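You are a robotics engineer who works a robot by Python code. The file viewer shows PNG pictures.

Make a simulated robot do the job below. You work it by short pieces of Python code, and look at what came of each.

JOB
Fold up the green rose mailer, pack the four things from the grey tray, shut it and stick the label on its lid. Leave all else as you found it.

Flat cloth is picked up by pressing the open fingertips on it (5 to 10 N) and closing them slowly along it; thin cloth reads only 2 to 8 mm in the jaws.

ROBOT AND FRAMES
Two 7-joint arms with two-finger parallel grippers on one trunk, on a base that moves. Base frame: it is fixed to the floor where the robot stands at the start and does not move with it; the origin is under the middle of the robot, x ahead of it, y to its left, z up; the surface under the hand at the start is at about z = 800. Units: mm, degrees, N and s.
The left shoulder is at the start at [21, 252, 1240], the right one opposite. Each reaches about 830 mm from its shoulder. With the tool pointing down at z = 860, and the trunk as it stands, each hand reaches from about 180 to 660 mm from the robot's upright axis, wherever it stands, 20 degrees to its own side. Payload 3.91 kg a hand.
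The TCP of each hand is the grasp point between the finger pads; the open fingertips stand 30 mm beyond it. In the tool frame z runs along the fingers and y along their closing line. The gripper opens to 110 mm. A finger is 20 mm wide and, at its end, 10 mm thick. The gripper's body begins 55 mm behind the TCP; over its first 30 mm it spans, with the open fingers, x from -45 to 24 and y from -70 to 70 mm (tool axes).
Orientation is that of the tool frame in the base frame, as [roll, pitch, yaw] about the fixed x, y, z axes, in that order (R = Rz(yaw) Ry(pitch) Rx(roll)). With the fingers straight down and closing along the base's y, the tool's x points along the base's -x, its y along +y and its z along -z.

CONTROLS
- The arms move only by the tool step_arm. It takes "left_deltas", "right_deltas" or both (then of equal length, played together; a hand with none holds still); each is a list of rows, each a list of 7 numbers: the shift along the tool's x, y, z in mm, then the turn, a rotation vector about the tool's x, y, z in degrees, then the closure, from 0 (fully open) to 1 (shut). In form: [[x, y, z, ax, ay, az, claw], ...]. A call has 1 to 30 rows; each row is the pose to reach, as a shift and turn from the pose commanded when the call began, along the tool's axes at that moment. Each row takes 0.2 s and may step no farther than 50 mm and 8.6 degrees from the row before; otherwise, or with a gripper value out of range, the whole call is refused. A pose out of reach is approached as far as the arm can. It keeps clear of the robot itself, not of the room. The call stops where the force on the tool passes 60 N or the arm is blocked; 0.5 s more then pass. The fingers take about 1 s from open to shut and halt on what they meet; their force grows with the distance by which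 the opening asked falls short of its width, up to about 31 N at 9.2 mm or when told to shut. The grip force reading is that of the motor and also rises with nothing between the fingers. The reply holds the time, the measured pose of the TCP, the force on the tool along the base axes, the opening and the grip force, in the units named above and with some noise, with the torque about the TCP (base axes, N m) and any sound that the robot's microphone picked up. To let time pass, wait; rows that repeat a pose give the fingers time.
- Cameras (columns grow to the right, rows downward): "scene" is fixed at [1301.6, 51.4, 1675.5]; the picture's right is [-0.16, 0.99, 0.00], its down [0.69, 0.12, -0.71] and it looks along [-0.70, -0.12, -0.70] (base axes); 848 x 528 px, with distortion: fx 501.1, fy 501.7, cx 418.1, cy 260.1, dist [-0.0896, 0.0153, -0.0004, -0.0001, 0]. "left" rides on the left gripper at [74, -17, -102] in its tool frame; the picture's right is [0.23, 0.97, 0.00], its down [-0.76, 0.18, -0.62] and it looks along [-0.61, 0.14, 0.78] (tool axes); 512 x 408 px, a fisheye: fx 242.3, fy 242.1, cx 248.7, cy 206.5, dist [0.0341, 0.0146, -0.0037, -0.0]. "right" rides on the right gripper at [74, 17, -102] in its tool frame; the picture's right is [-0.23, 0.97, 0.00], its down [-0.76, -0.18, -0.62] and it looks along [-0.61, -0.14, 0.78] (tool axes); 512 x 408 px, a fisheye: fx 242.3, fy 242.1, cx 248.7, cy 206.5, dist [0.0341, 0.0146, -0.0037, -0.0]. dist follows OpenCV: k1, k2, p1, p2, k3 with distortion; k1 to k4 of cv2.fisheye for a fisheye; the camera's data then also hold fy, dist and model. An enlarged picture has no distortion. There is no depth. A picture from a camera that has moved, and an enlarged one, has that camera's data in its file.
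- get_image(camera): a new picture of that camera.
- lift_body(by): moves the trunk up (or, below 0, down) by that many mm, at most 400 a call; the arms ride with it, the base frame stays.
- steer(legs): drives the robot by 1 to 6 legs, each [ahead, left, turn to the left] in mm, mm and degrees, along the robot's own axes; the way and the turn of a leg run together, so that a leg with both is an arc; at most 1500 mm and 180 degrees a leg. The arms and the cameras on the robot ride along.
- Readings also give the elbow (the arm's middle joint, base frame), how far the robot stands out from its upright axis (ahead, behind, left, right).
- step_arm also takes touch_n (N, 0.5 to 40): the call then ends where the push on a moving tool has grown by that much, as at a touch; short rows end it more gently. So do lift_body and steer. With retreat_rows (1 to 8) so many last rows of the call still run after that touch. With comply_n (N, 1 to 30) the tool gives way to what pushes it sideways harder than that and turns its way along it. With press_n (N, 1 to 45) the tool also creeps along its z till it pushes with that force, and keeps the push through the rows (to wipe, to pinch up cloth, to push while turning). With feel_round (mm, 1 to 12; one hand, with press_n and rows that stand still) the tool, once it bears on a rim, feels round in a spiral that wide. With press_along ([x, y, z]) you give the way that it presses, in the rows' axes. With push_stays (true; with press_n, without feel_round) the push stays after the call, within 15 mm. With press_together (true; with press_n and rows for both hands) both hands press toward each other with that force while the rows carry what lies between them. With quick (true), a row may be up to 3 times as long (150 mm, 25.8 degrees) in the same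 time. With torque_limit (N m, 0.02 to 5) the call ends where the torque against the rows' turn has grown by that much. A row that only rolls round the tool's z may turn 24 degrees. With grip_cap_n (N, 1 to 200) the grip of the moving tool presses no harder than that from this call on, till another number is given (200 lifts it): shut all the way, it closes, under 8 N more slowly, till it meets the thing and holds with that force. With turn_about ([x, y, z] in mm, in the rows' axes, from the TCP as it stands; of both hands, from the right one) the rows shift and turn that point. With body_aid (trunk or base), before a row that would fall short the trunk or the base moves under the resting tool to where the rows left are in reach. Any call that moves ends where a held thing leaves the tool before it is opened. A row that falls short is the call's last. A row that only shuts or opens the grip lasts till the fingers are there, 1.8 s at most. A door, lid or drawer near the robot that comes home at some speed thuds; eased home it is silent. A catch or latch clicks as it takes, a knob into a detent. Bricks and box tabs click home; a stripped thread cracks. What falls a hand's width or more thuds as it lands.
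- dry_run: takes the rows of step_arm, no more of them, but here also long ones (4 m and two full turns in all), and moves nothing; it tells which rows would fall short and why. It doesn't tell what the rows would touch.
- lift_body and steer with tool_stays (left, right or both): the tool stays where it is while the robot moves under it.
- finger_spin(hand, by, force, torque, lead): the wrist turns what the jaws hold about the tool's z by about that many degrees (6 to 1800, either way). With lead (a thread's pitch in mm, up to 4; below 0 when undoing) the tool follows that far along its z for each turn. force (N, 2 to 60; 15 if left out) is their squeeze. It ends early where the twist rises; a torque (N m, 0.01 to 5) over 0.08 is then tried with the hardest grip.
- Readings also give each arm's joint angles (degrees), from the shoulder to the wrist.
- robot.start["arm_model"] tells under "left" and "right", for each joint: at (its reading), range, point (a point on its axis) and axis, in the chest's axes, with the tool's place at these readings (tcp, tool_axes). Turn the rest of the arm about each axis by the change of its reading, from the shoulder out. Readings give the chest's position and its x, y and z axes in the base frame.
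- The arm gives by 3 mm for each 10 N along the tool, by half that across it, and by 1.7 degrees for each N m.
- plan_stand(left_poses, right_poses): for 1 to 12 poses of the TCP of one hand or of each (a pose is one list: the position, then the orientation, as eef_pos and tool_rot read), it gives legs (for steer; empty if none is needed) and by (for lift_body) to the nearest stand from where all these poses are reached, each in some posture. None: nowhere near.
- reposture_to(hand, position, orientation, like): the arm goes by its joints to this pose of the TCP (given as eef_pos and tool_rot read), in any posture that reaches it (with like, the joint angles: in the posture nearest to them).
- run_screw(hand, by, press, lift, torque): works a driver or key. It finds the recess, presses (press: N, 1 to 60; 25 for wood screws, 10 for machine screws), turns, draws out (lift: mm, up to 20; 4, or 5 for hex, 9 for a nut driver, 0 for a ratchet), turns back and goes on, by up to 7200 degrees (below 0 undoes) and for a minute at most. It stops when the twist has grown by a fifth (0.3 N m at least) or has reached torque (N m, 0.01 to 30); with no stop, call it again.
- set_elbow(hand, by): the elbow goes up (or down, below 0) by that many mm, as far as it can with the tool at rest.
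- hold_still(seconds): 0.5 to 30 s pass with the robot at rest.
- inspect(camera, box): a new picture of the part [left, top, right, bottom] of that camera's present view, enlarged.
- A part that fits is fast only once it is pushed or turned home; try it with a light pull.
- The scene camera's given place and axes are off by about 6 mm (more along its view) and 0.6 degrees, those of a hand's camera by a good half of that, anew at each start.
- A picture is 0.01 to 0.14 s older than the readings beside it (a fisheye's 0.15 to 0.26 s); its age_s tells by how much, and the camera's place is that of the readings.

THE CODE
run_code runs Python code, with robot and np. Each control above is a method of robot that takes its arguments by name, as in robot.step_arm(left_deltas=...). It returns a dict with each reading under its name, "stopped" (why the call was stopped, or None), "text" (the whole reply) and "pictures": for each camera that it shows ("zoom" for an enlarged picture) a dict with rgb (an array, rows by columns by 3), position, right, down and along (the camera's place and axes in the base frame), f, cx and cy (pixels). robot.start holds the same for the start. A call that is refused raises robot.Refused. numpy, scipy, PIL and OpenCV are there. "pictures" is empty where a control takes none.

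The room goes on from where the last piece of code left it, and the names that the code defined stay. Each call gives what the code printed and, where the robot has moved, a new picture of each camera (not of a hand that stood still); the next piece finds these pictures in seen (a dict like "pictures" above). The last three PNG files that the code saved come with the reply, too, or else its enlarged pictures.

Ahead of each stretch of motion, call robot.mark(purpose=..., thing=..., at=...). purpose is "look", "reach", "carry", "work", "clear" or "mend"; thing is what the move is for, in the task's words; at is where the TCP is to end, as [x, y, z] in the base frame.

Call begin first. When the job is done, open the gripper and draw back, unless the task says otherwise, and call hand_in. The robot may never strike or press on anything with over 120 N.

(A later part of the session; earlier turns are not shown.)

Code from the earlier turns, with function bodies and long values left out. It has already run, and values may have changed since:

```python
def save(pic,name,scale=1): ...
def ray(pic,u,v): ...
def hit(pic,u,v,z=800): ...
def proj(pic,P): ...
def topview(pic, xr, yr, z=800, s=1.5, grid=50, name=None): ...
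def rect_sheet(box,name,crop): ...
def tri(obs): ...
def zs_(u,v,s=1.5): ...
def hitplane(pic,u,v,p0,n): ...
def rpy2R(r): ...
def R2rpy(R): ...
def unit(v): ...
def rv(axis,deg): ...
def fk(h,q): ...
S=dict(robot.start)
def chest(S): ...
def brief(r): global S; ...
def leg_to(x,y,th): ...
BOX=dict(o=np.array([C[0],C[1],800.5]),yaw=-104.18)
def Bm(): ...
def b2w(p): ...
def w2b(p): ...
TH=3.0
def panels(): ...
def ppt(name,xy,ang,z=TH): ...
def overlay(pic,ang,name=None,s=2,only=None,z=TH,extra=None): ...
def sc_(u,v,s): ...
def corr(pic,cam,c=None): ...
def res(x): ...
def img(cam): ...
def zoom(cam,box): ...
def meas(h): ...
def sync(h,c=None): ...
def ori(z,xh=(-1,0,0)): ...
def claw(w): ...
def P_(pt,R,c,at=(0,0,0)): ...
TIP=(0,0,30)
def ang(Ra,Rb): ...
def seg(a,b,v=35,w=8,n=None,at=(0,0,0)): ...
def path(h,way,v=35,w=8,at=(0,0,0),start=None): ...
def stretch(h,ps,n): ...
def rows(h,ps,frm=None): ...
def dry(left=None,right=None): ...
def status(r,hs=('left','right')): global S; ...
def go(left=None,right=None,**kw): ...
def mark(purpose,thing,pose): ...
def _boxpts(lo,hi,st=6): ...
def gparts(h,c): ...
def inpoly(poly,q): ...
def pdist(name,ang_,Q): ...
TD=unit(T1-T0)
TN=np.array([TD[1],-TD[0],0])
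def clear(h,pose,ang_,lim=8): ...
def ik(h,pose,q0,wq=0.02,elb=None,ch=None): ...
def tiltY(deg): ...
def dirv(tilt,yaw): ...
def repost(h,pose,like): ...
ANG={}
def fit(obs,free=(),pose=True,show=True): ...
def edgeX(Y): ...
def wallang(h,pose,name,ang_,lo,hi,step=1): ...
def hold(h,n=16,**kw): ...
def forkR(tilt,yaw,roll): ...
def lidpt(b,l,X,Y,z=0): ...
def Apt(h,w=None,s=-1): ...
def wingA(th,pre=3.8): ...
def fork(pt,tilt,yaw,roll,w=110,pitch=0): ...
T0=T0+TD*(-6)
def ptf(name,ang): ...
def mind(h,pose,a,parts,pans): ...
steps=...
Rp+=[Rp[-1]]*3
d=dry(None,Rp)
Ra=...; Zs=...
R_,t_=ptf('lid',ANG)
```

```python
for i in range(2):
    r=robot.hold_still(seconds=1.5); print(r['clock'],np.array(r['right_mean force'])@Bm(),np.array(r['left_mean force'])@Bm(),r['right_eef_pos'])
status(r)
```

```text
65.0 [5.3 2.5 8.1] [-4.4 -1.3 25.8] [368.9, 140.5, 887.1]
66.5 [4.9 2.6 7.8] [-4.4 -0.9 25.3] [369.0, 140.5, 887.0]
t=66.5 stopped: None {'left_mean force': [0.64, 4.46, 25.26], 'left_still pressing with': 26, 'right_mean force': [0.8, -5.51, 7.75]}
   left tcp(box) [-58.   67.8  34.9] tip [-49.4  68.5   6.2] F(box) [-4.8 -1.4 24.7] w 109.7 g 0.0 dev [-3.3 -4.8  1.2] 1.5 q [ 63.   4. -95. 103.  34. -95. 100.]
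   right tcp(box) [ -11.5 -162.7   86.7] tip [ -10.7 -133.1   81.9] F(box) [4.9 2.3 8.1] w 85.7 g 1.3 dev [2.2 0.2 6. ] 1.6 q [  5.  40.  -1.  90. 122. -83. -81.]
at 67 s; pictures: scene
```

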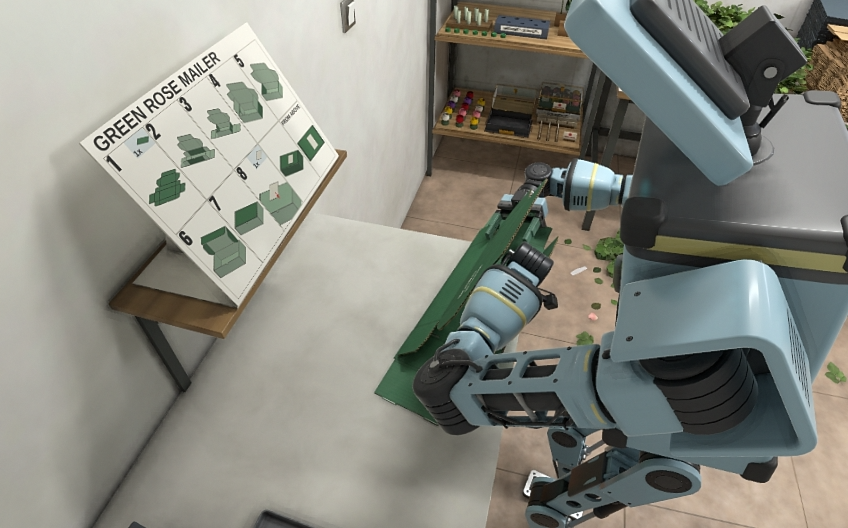

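```python
for i in range(4):
    r=robot.hold_still(seconds=2.5); print(r['clock'],np.array(r['right_mean force'])@Bm(),np.array(r['left_mean force'])@Bm(),r['right_eef_pos'])
status(r)
```

```text
69.0 [4.8 2.5 7.8] [-4.7 -1.4 25.3] [369.0, 140.6, 886.9]
71.5 [4.9 2.4 7.5] [-4.6 -1.2 25.2] [369.0, 140.7, 886.9]
74.0 [4.6 2.4 7.3] [-4.7 -1.2 25.2] [369.0, 140.7, 886.9]
76.5 [4.7 2.3 7.2] [-4.5 -1.1 25.3] [368.9, 140.7, 886.9]
t=76.5 stopped: None {'left_mean force': [0.42, 4.6, 25.31], 'left_still pressing with': 26, 'right_mean force': [0.69, -5.17, 7.22]}
   left tcp(box) [-57.9  67.9  34.9] tip [-49.3  68.5   6.2] F(box) [-4.4 -1.  24.6] w 109.7 g 0.0 dev [-3.2 -4.8  1.2] 1.5 q [ 63.   4. -95. 103.  34. -95. 100.]
   right tcp(box) [ -11.7 -162.8   86.6] tip [ -10.8 -133.2   81.8] F(box) [4.2 2.4 7.3] w 85.6 g 0.8 dev [ 2.  -0.   5.9] 1.5 q [  5.  40.  -1.  90. 122. -83. -81.]
at 77 s; pictures: scene
```

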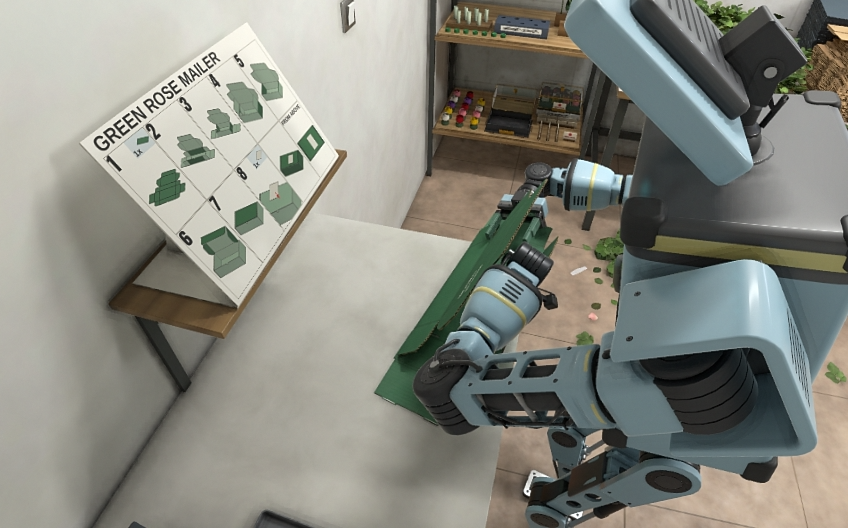

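```python
w1=[fork(lidpt(128,-14,183,-140,-1),86,0,74,82,7),fork(lidpt(108,-8,186,-140,-1),84,0,70,76,4),fork(lidpt(88,-6,188,-140,-1),81,0,60,76,2),fork(lidpt(70,-5,190,-142,-1),78,0,48,76,0),fork(lidpt(56,-5,192,-160,-1),76,0,36,76,0),
 fork(lidpt(55,-5,190,-235,-1),70,0,22,76,0),P_((150,-262,62),forkR(60,0,5),1,TIP)]
Rp=path('right',w1,v=26); d=dry(None,Rp)
for q in Rp[-9:]: print(w2b(q[0]),clear('right',q,{**ANG,'back':62,'lid':-8},4))
```

```text
DRY: every row is in reach
[  95.2 -163.4  126.2] ['f--back 4', 'f--wR 0']
[ 109.8 -171.7  124.1] ['f--wR 0']
[ 124.3 -179.9  121.9] []
[ 127.3 -203.3  123.4] []
[ 130.3 -226.8  124.8] []
[ 133.2 -250.2  126.2] []
[ 138.4 -262.8  109.8] []
[ 143.5 -275.4   93.4] []
[ 148.7 -288.    76.9] []
at 77 s; pictures: scene
```

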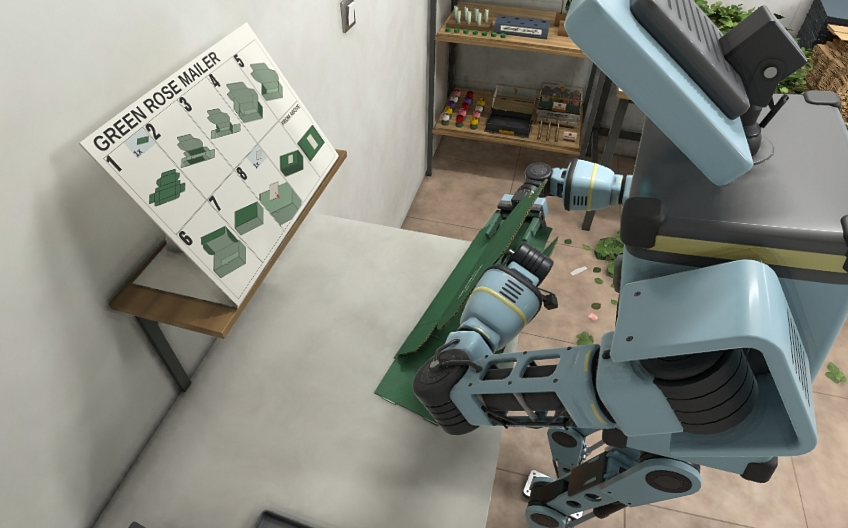

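```python
mark('clear','back wall of the mailer',Rp[-1])
r=go(None,Rp)
ANG.update(back=68,lid=-10,wR=5)
Ra=img('right'); Zs=zoom('scene',[300,110,580,400]); overlay(Ra,ANG,'z1.png',2.5); overlay(Zs,ANG,'z2.png',2);
```

```text
t=80.7 stopped: None {'left_still pressing with': 26, "right joints allow a turn about the tool's z of": [200.0, -150.0]}
   right tcp(box) [ 149.4 -287.7   77.7] tip [ 150.6 -261.8   62.7] F(box) [ 0.2 -1.   0.3] w 0.1 g 24.3 dev [0.7 0.3 0.8] 0.3 q [ 52.  44. -29.  39. 110. -94. -24.]
at 81 s; pictures: scene, right, z1.png, z2.png
```

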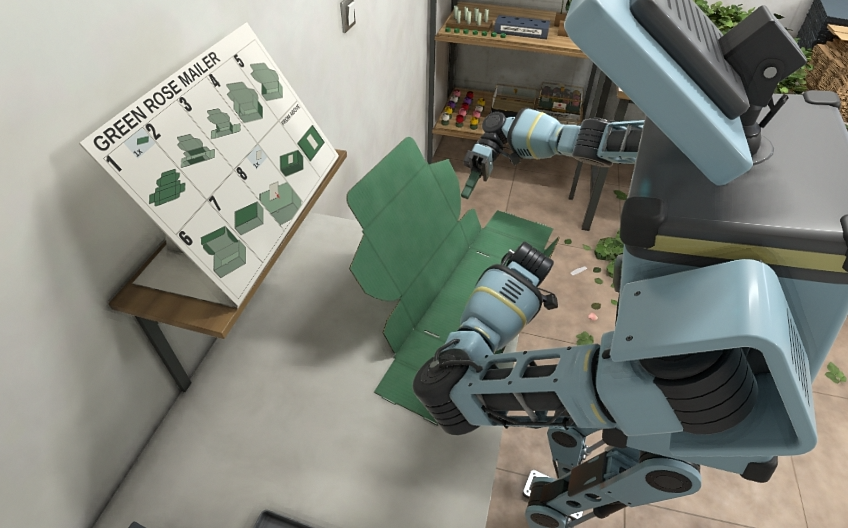

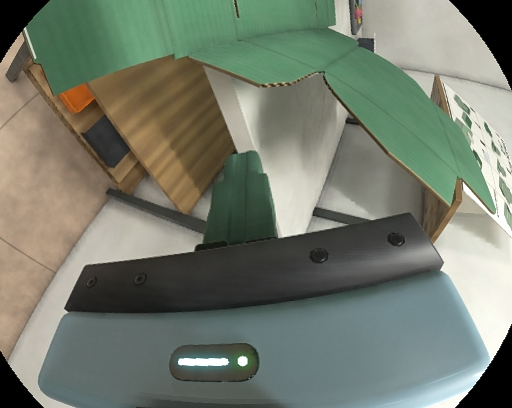

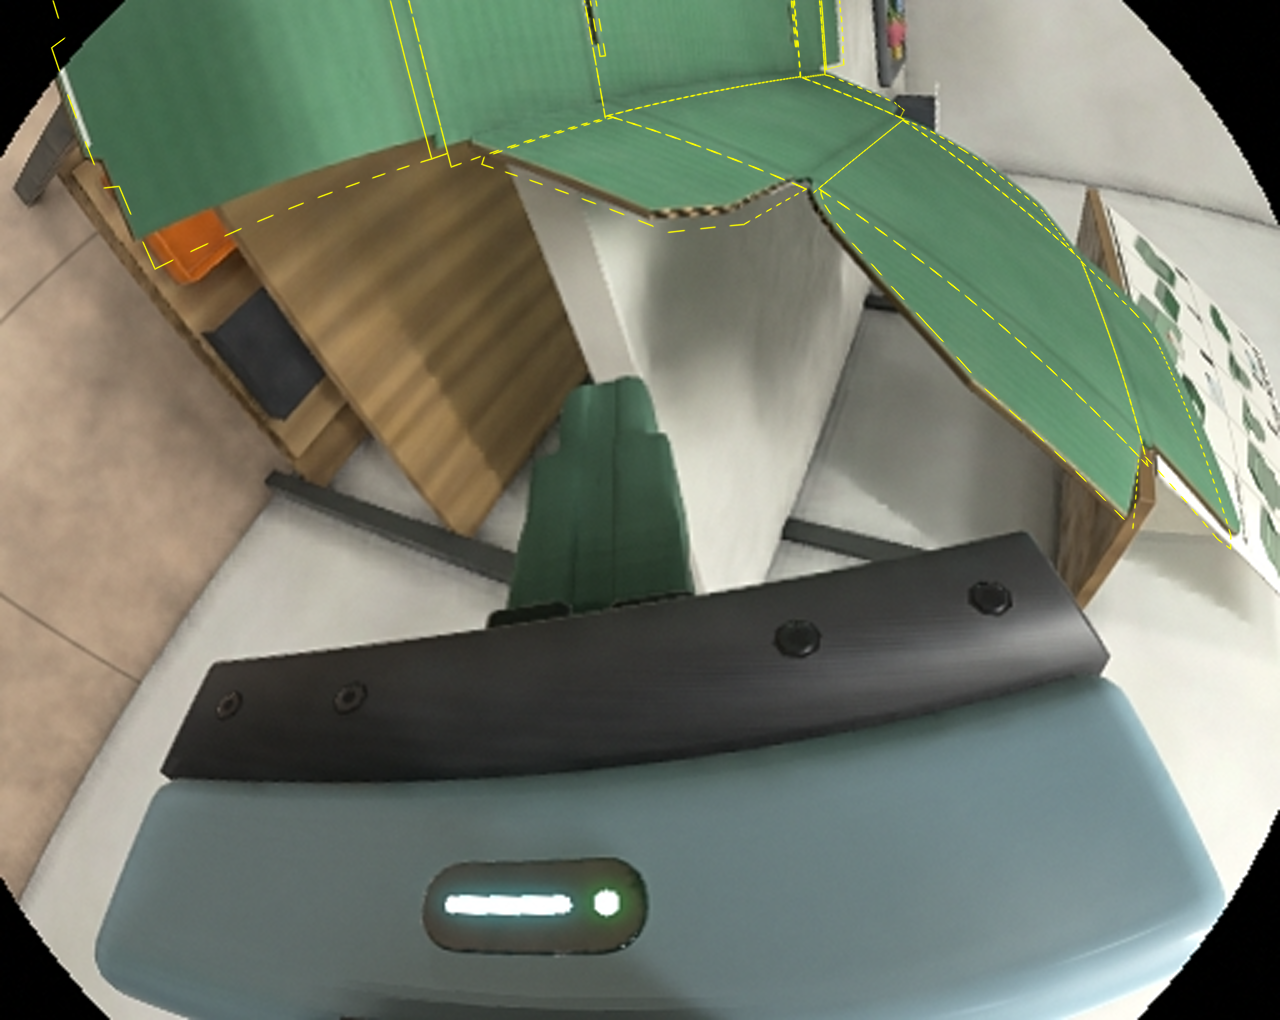

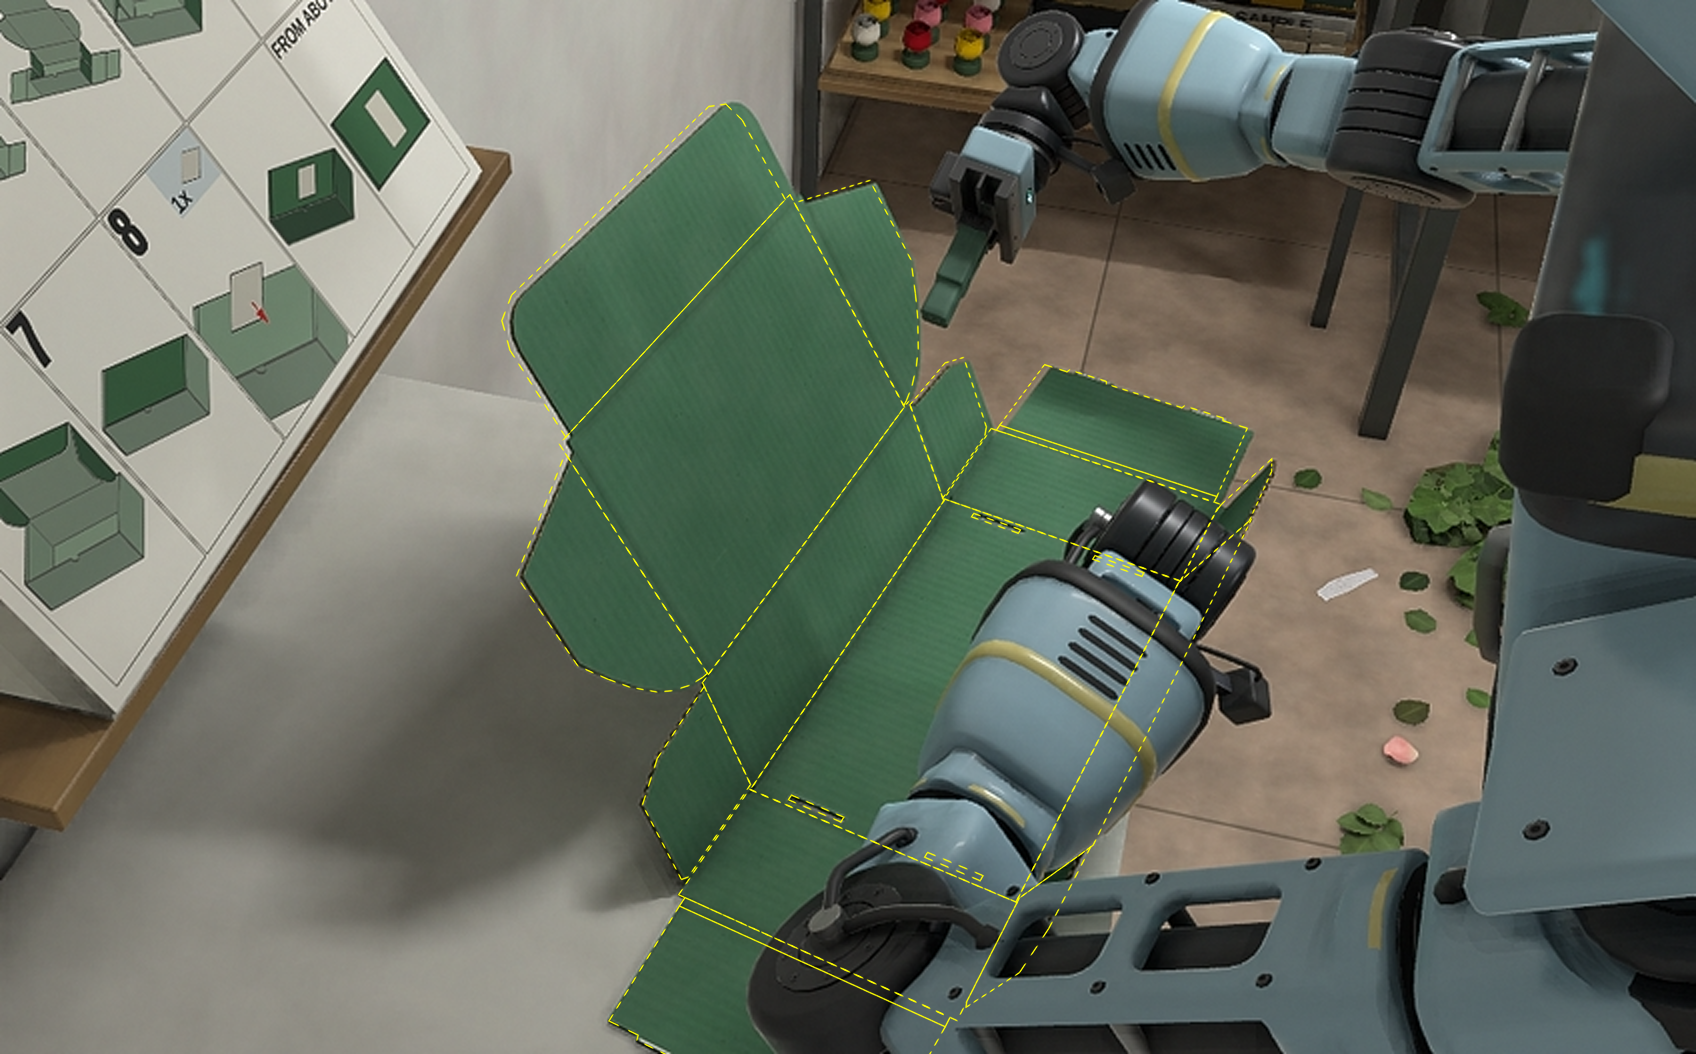

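```python
ANG.update(back=68,lid=-10,wR=5,front=63,beR=0)
def pushpose(pn,xy,a,R,c=1.0,gap=0.0,side=-1,w=10):
    "shut fingertips touching panel pn at blank point xy, on its outer (side=-1) or inner face"
    Rp_,t_=ptf(pn,a); n=Rp_[:,2]*side; pt=Rp_@np.array([xy[0],xy[1],0 if side<0 else TH])+t_
    cs=np.array([[sx*10,sy*w,0] for sx in (1,-1) for sy in (1,-1)])@R.T
    off=max(-(cs@n))
    return P_(pt+n*(off+gap),R,c,TIP)
def earway(pn,phis,R,h=34,L=56):
    sx=1 if pn[0]=='b' else -1; sy=1 if pn[2]=='L' else -1
    return [pushpose(pn,(sx*(87.4+h),sy*(145.2+L)),{**ANG,pn:f},R(f) if callable(R) else R) for f in phis]
Rbe=lambda f: forkR(60,np.interp(f,[0,90,155],[10,0,-5]),np.interp(f,[0,90,155],[-15,-8,0]))
Rfe=lambda f: forkR(60,np.interp(f,[0,90,155],[-15,-5,0]),np.interp(f,[0,90,155],[15,8,0]))
ph=[-14,10,32,54,76,98,118,138,156]
wb=earway('beR',ph,Rbe); wf=earway('feR',ph,Rfe)
for f,q in zip(ph,wb): print('b',f,w2b(q[0]+30*q[1][:,2]),clear('right',q,{**ANG,'beR':max(f,0)},5))
for f,q in zip(ph,wf): print('f',f,w2b(q[0]+30*q[1][:,2]),clear('right',q,{**ANG,'beR':80,'feR':max(f,0)},5))
Rp=path('right',wb,v=24); dry(None,Rp); print(len(Rp))
```

```text
b -14 [ 124.9 -196.3   24.5] []
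b 10 [ 105.  -203.    32.5] ['f+-beR 0', 'f--beR 3']
b 32 [  84.5 -200.7   40.8] ['f+-beR 0', 'f--beR 4']
b 54 [  65.5 -189.    48.5] ['f+-beR 0']
b 76 [  52.1 -168.9   53.9] ['f+-beR 0']
b 98 [  47.6 -146.2   55.7] ['f+-beR 0', 'f--beR 5']
b 118 [  49.8 -128.1   54.8] ['f+-beR 0', 'f--beR 3']
b 138 [  57.9 -110.9   51.6] ['f+-beR 0', 'f--beR 1']
b 156 [ 69.2 -98.8  47. ] ['f+-beR 1', 'f--beR 0']
f -14 [-127.5 -196.    20.7] []
f 10 [-108.  -203.1   30.6] ['f+-feR 0', 'f--feR 4']
f 32 [ -87.9 -200.8   40.9] ['f+-feR 0']
f 54 [ -69.4 -188.8   50.3] ['f+-feR 0']
f 76 [ -56.6 -168.2   56.8] ['f+-feR 0']
f 98 [ -52.3 -146.9   59. ] ['f+-feR 0', 'f--feR 4']
f 118 [ -54.4 -128.2   57.9] ['f+-feR 0', 'f--feR 3']
f 138 [ -62.6 -110.6   53.8] ['f+-feR 0', 'f--feR 1']
f 156 [-72.2 -99.2  48.9] ['f+-feR 2', 'f--feR 0']
DRY: right hand would fall short: row 4 (row 4: the arm is stretched; short by 16.0 mm and 5.0 degrees; another posture of the arm reaches the last pose; with body_aid the robot looks for a place from which the rows are in reach)
14
at 81 s; pictures: scene
```

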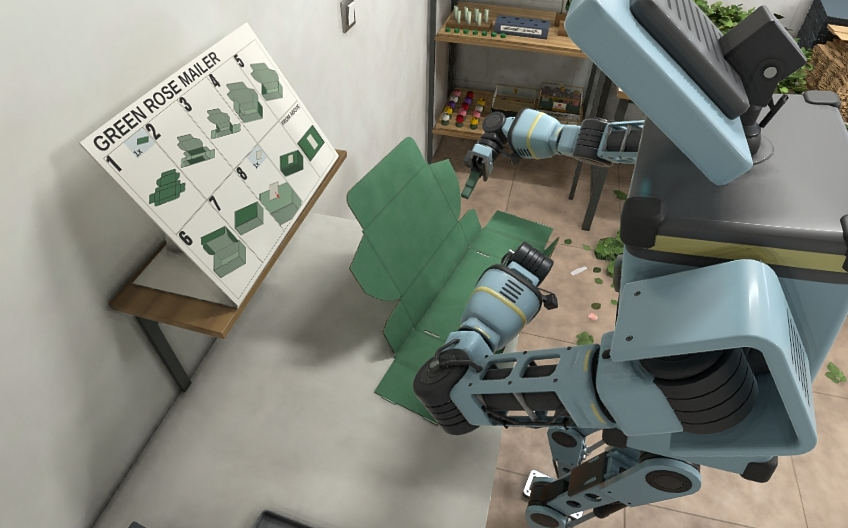

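```python
Rbe=lambda f: forkR(57,np.interp(f,[0,90,155],[2,0,-4]),np.interp(f,[0,90,155],[-4,-4,0]))
ph=[-20,8,32,54,76,98,118,138,158]
wb=earway('beR',ph,Rbe)
Rp=path('right',[P_((138,-232,36),Rbe(0),1,TIP)]+wb,v=24); d=dry(None,Rp)
print([clear('right',q,ANG,3) for q in Rp[:5]])
if 'every row' in d['text']:
    mark('work','right back ear of the mailer',Rp[-1])
    Rp+=[Rp[-1]]*8
    r=go(None,Rp); print(np.array(r['right_mean force'])@Bm())
    Ra=img('right'); Zs=zoom('scene',[420,170,580,300]); a={**ANG,'beR':155}; overlay(Ra,a,'z1.png',2.5); overlay(Zs,a,'z2.png',2);
```

```text
DRY: every row is in reach
[[], [], [], [], ['f+-beR 0', 'f--beR 2']]
t=85.4 stopped: None {'left_mean force': [0.39, 4.54, 25.11], 'left_still pressing with': 26, 'right_mean force': [-0.41, 0.39, 0.64], "right joints allow a turn about the tool's z of": [170.0, -180.0]}
   right tcp(box) [  70.5 -124.2   63.9] tip [ 72.1 -99.1  47.6] F(box) [-0.3  0.2  1.5] w 0.1 g 24.5 dev [ 1.7 -1.4  1.1] 0.4 q [ 27.  48. -29.  90. 106. -65.   9.]
[-0.2 -0.5  0.6]
at 85 s; pictures: scene, right, z1.png, z2.png
```

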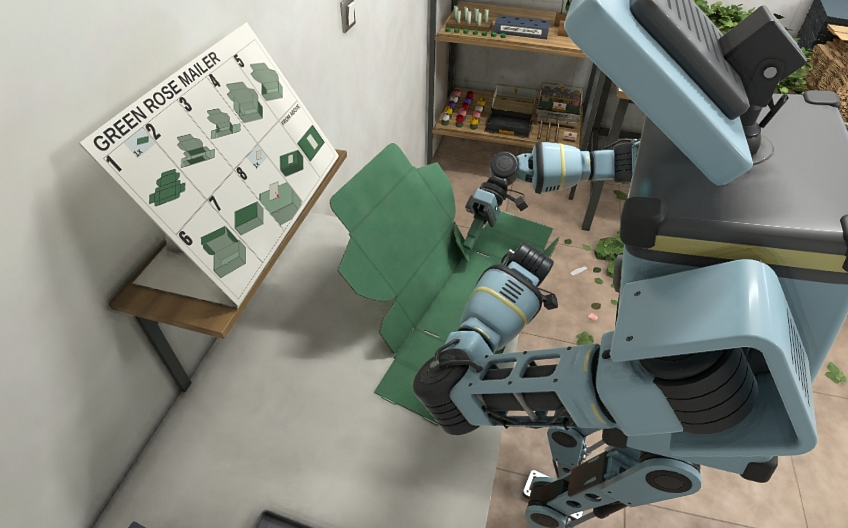

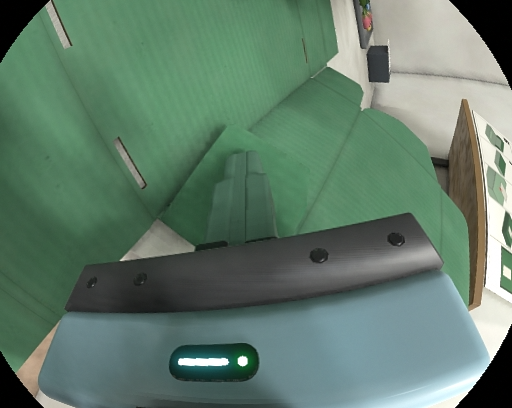

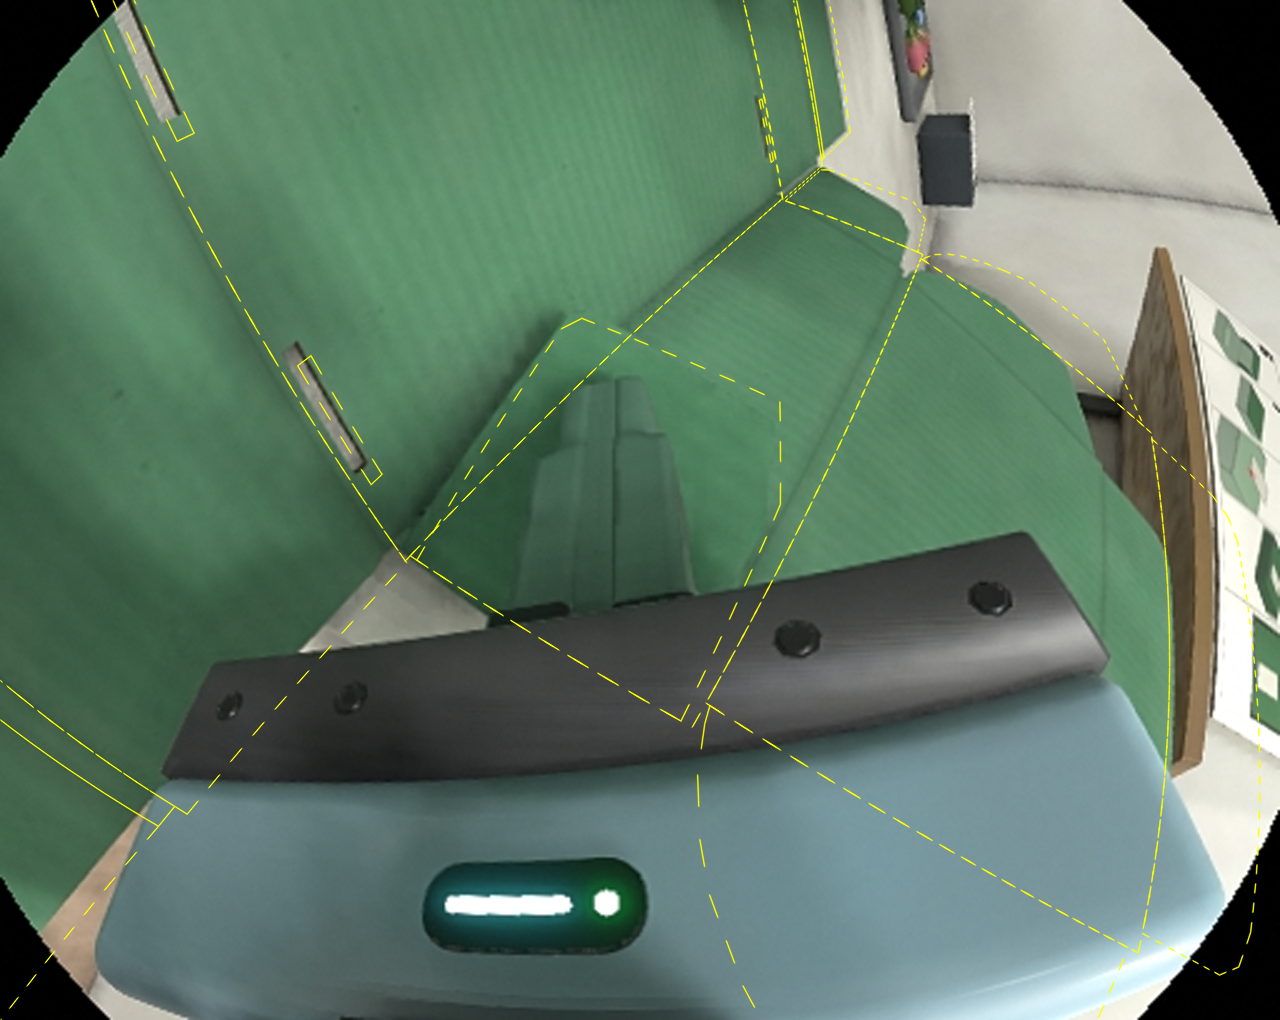

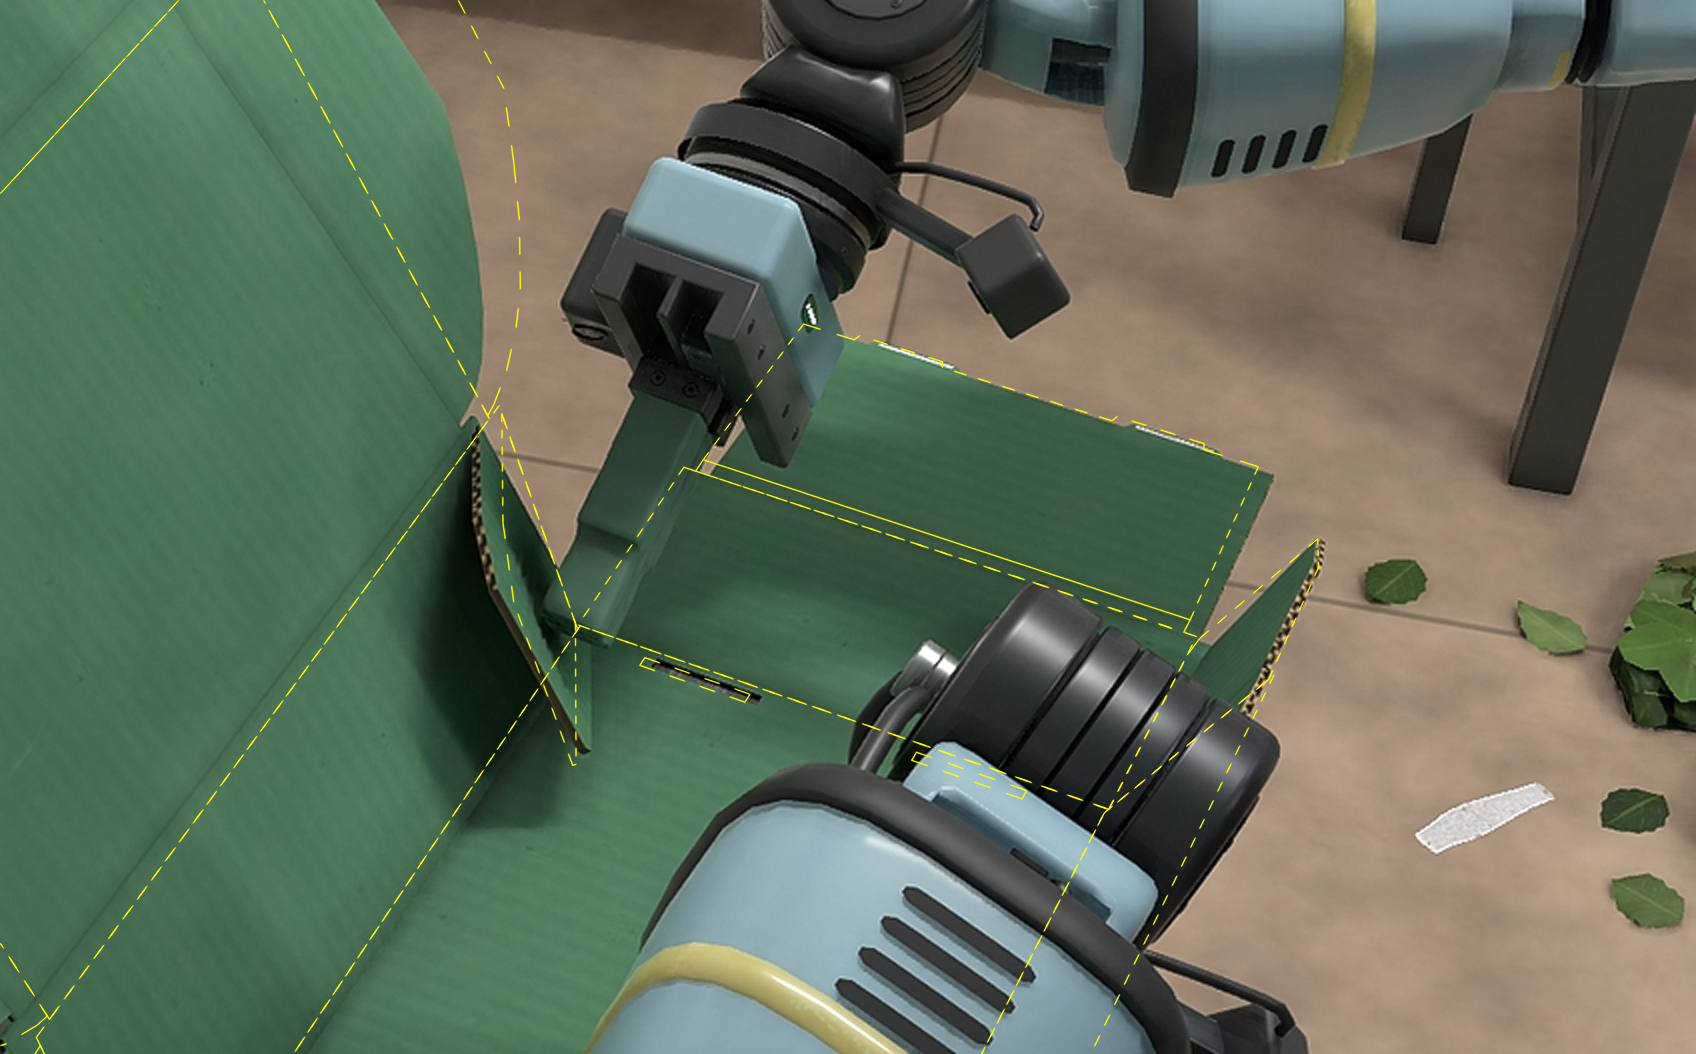

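```python
ANG.update(back=61,beR=145)
fit([(Zs,'iR',(-80.5,-322),sc_(1273,476,2)),(Zs,'base',(45.25,-140.5),sc_(706,683,2)),(Zs,'back',(173,-144.5),sc_(474,417,2)),(Zs,'feR',(-153,-226.5),sc_(1319,540,2)),(Zs,'beR',(154.5,-226.5),sc_(494,591,2),1.5),(Zs,'beR',(93.3,-226.5),sc_(585,750,2),1.5),
(Ra,'base',(45.25,-140.5),sc_(325,407,2.5)),(Ra,'base',(-27.5,-140.5),sc_(171,120,2.5)),(Ra,'base',(87,146),sc_(778,200,2.5)),(Ra,'back',(173,140),sc_(906,275,2.5))],free=['back','beR','front'])
Rb=Rbe(158)
w1=earway('beR',[166],Rb)
Rp=path('right',w1,v=10); Rp+=[Rp[-1]]*4
Rp+=path('right',earway('beR',[135,105,75,50],Rbe),v=30,start=Rp[-1])
ph=[-20,8,32,54,76,98,118,138,156,170]
a0=ANG['front']; wf=[]
for f in ph:
    ANG['front']=a0-np.interp(f,[90,170],[0,5]); wf+=earway('feR',[f],Rfe)
ANG['front']=a0
Rp2=path('right',[P_((-10,-235,62),forkR(58,-6,3),1,TIP),P_((-95,-252,45),forkR(60,-13,12),1,TIP),P_((-140,-235,28),Rfe(0),1,TIP)],v=36,start=Rp[-1])
print([clear('right',q,{**ANG,'beR':80},4) for q in Rp2])
Rp3=path('right',wf,v=24,start=Rp2[-1]); Rp3+=[Rp3[-1]]*6
d=dry(None,Rp+Rp2+Rp3); print(len(Rp),len(Rp2),len(Rp3))
```

```text
shift [-3. -0.] dyaw -0.63 {'back': np.float64(58.2), 'beR': np.float64(154.2), 'front': np.float64(67.1)} res mm [1.3 0.7 1.9 1.2 1.5 0.8 1.3 1.6 2.8 2.3]
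[[], [], [], [], [], [], [], []]
DRY: every row is in reach
10 8 21
at 85 s; pictures: scene
```

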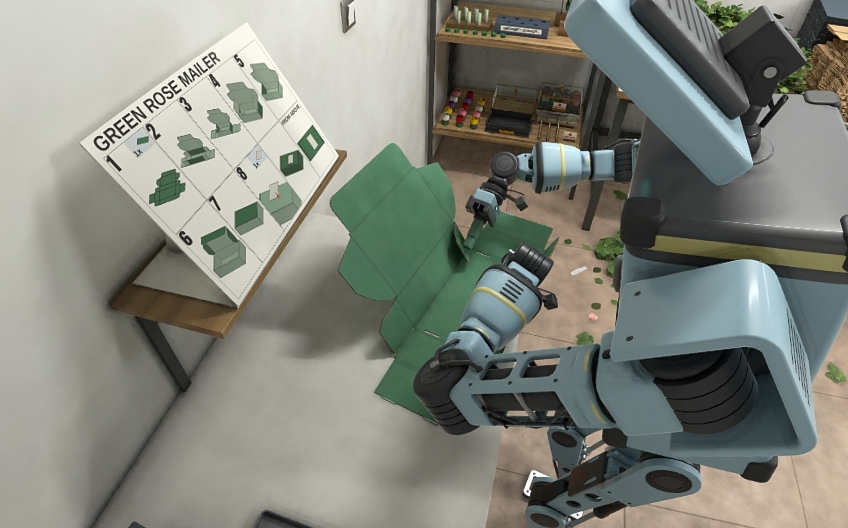

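```python
r=go(None,Rp+Rp2)
mark('work','right front ear of the mailer',Rp3[-1])
r=go(None,Rp3); print(np.array(r['right_mean force'])@Bm())
ANG.update(back=62,beR=85,feR=160,front=60)
Ra=img('right'); Zs=zoom('scene',[420,170,580,300]); overlay(Ra,ANG,'z1.png',2.5); overlay(Zs,ANG,'z2.png',2);
```

```text
t=89.5 stopped: None {'left_still pressing with': 26, "right joints allow a turn about the tool's z of": [230.0, -150.0]}
   right tcp(box) [-151.6 -262.1   39.8] tip [-141.4 -237.    27. ] F(box) [-0.7 -0.1  0.6] w 0.1 g 24.8 dev [-1.3 -2.  -0.9] 0.3 q [-45.  50.  18. 105. 133. -54. -40.]
t=93.8 stopped: None {'left_mean force': [-0.03, 3.47, 25.17], 'left_still pressing with': 26, 'right_mean force': [-0.44, -0.68, -0.19], "right joints allow a turn about the tool's z of": [190.0, -180.0]}
   right tcp(box) [ -83.6 -119.5   60.7] tip [-83.7 -93.5  45.7] F(box) [ 1.5 -0.1  0.4] w 0.1 g 24.6 dev [-1.7 -0.8  1.3] 0.3 q [ -4.  64. -21. 115. 115. -48.  -1.]
[ 0.8 -0.2 -0.2]
at 94 s; pictures: scene, right, z1.png, z2.png
```

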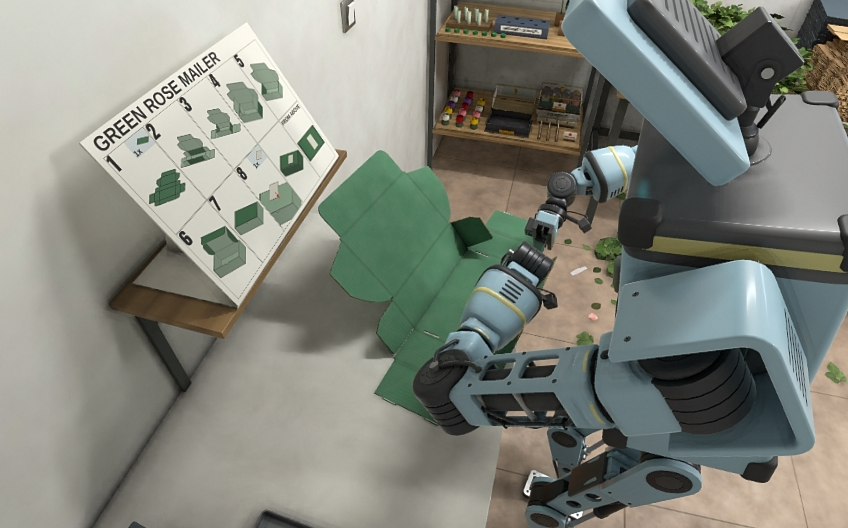

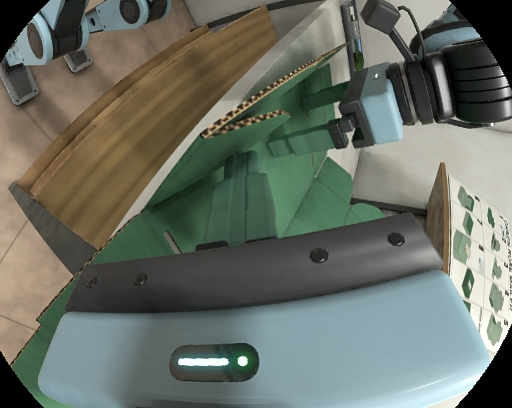

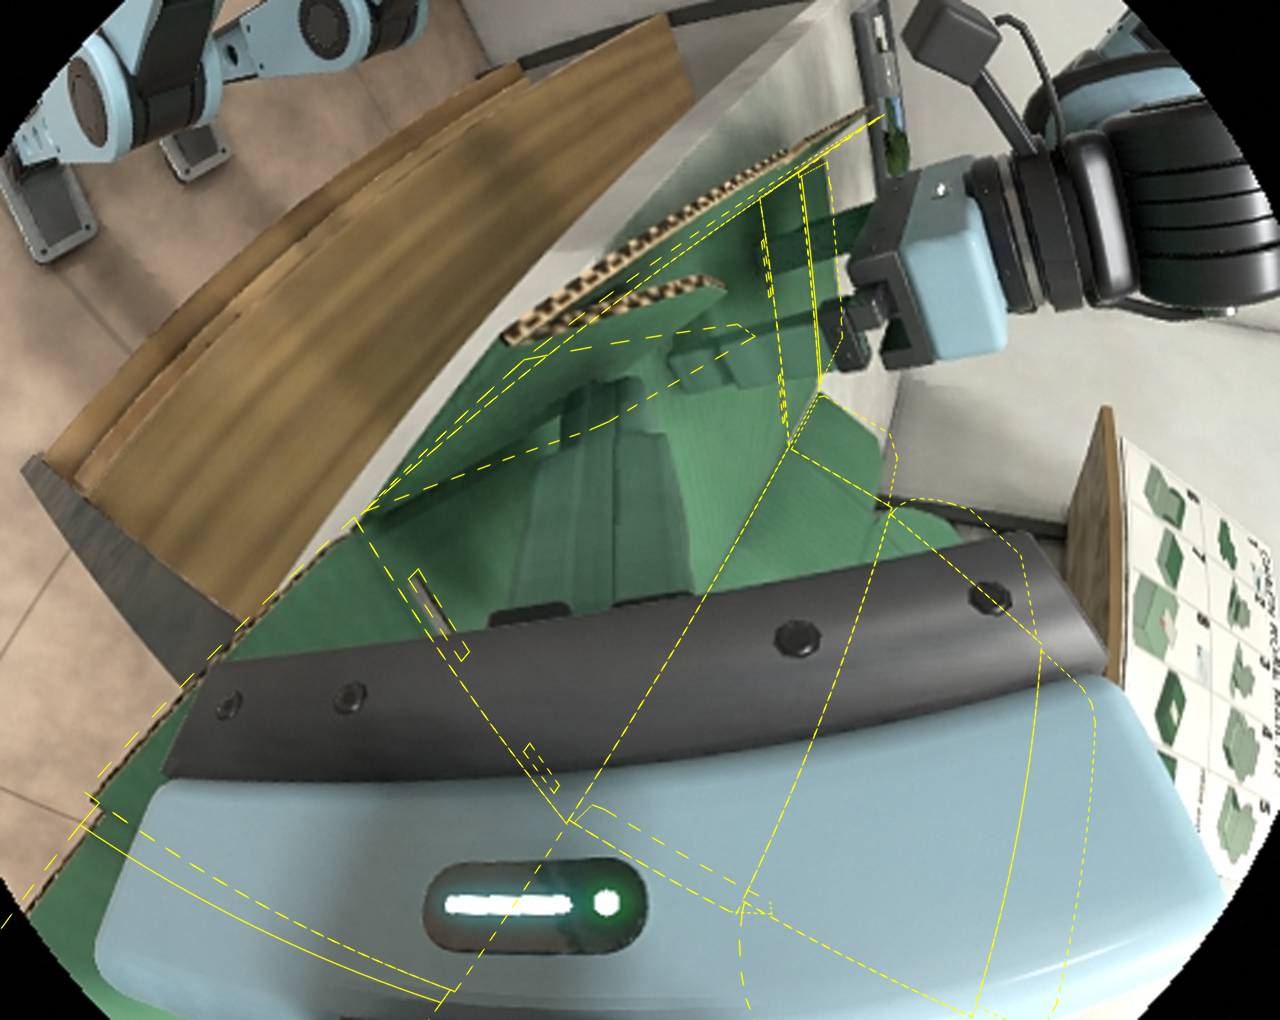

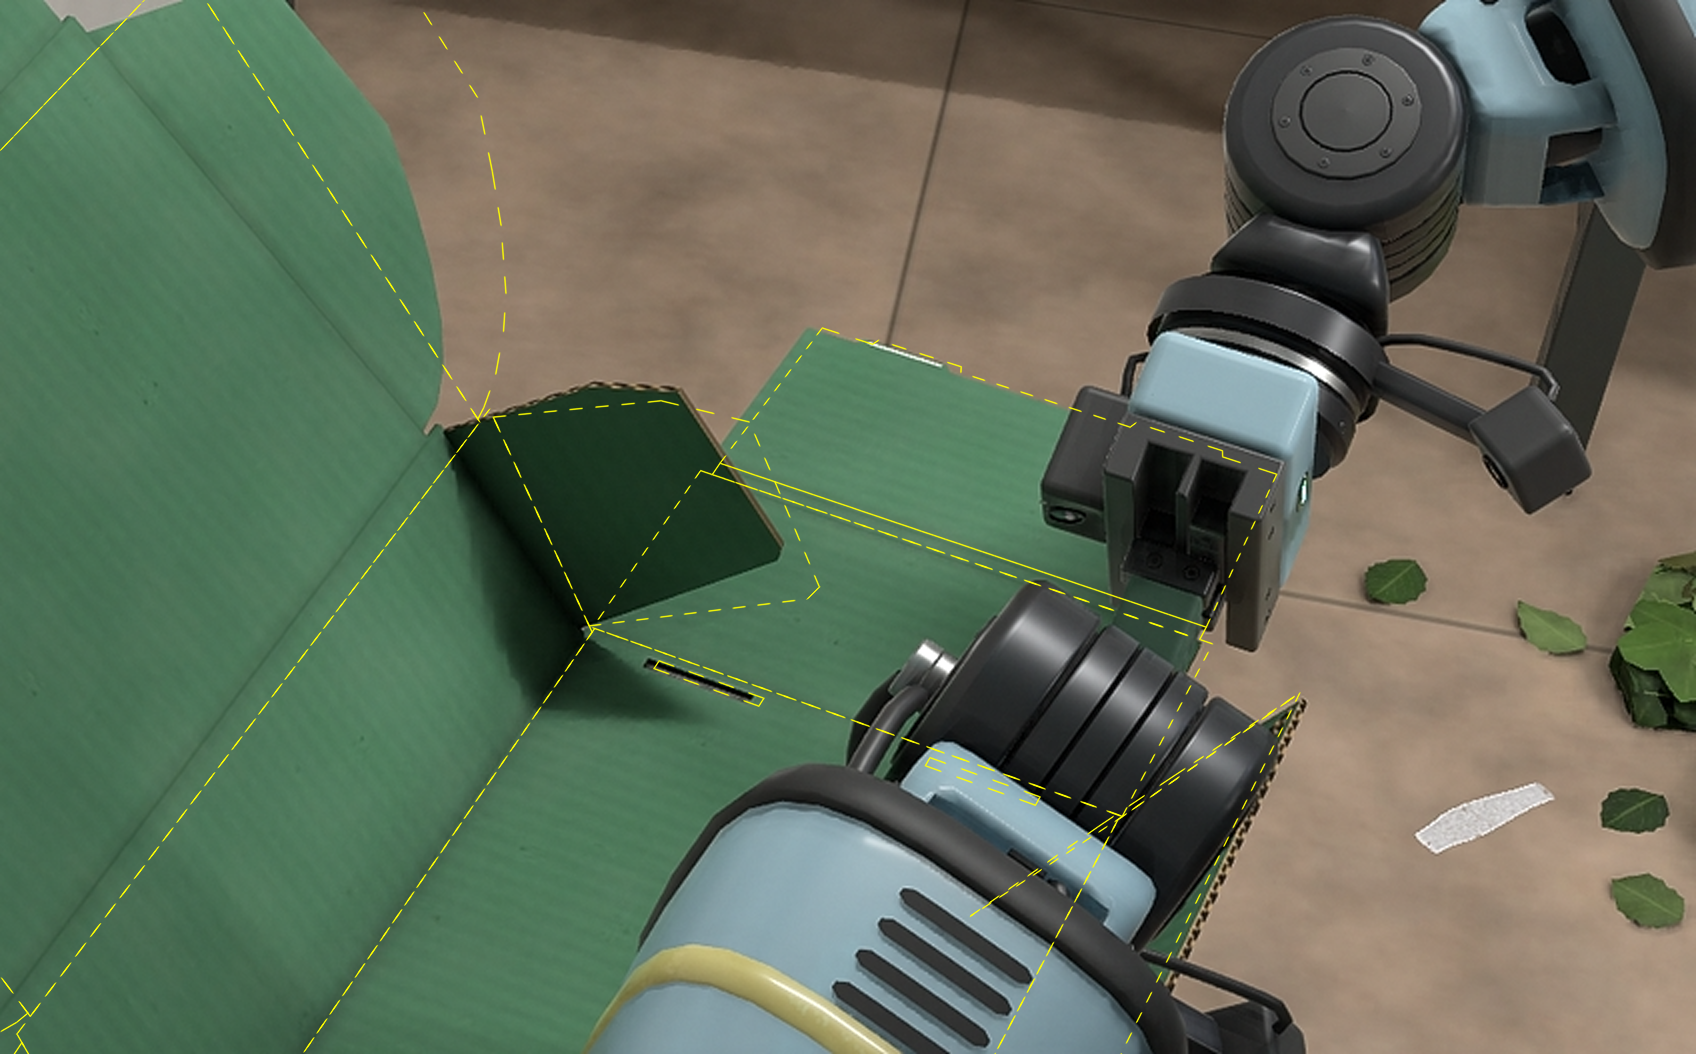

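```python
ANG.update(back=50,beR=85,feR=165,front=55)
Zt=zoom('scene',[300,130,560,400])
fit([(Zs,'iR',(80.5,-322),sc_(810,327,2)),(Zs,'base',(45.25,-140.5),sc_(701,682,2)),(Zs,'back',(173,-144.5),sc_(437,426,2)),(Zs,'beR',(154.5,-226.5),sc_(680,393,2)),(Zs,'beR',(93.3,-226.5),sc_(779,547,2)),(Zs,'lid',(342,-137.5),sc_(68,17,2)),(Zs,'front',(-171,-144.5),sc_(1301,701,2)),
(Ra,'base',(-63,-140.5),sc_(413,575,2.5)),(Ra,'base',(87,146),sc_(790,445,2.5)),(Ra,'back',(173,140),sc_(880,510,2.5)),(Ra,'front',(-171,-144.5),sc_(510,343,2.5)),(Ra,'feR',(-153,-226.5),sc_(724,291,2.5),0)],free=['back','beR','front','lid','feR'])
overlay(Zt,ANG,'z1.png',2)
def wallfork(th,Y,gap,w,rho=60,pitch=4,c=None):
    # right hand, pointing left, camera up along the wall; rear pad 'gap' behind the back wall
    Rw=rv([0,1,0],90-th); R=Rw@rv([1,0,0],-pitch)@ori((0,1,0),(0,0,1))
    pt=ppt('back',(87.4+rho,Y),{'back':th},-gap); s=np.sign(R[:,1]@(Rw@np.array([1,0,0])))
    return P_(pt,R,claw(w) if c is None else c,(0,s*w/2,30))
st=[(48,-182,8,68,85),(50,-130,3,66,100),(70,-116,0,60,118),(88,-98,0,50,138),(90,-98,0,6,176)]
for th,Y,g,w,e in st:
    q=wallfork(th,Y,g,w); print(th,w2b(q[0]),clear('right',q,{**ANG,'back':max(th,ANG['back']),'beR':e,'feR':88,'front':62},10))
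a0=ANG['front']; ANG['front']=60
Rp=path('right',earway('feR',[140,110,80,55],Rfe),v=30); ANG['front']=a0
Rp+=path('right',[P_((-10,-215,85),rv([0,1,0],35)@tiltY(70),0.8,TIP),wallfork(*st[0][:4])],v=30,start=Rp[-1])
print([clear('right',q,{**ANG,'feR':88,'front':62},4) for q in Rp[4:]])
Rq=path('right',[wallfork(*s[:4]) for s in st[1:]],v=16,start=Rp[-1]); dry(None,Rp+Rq); print(len(Rp),len(Rq))
```

```text
shift [-0.6  1.5] dyaw 1.06 {'back': np.float64(51.5), 'beR': np.float64(85.7), 'front': np.float64(57.1), 'lid': np.float64(-8.6), 'feR': np.float64(169.6)} res mm [2.1 1.2 1.1 0.6 2.3 0.1 1.4 1.4 4.  4.8 0.3 1.3]
48 [ 111.9 -211.9   64.5] []
50 [ 106.6 -159.9   67.9] ['f+-back 4', 'f+-beR 7', 'f--beR 0']
70 [  83.3 -145.9   70.5] ['f+-back 0', 'f+-beR 3', 'f--beR 0']
88 [  67.6 -127.9   65.8] ['f+-back 0', 'f+-beR 3', 'f--beR 0', 'cam-wR 0']
90 [  87.4 -127.9   65.1] ['f+-back 0', 'f+-beR 3', 'f--back 3', 'f--beR 0', 'cam-wR 1']
[[], [], [], [], [], [], [], [], [], [], [], [], [], [], [], [], [], [], []]
DRY: every row is in reach
23 12
at 94 s; pictures: scene, z1.png
```

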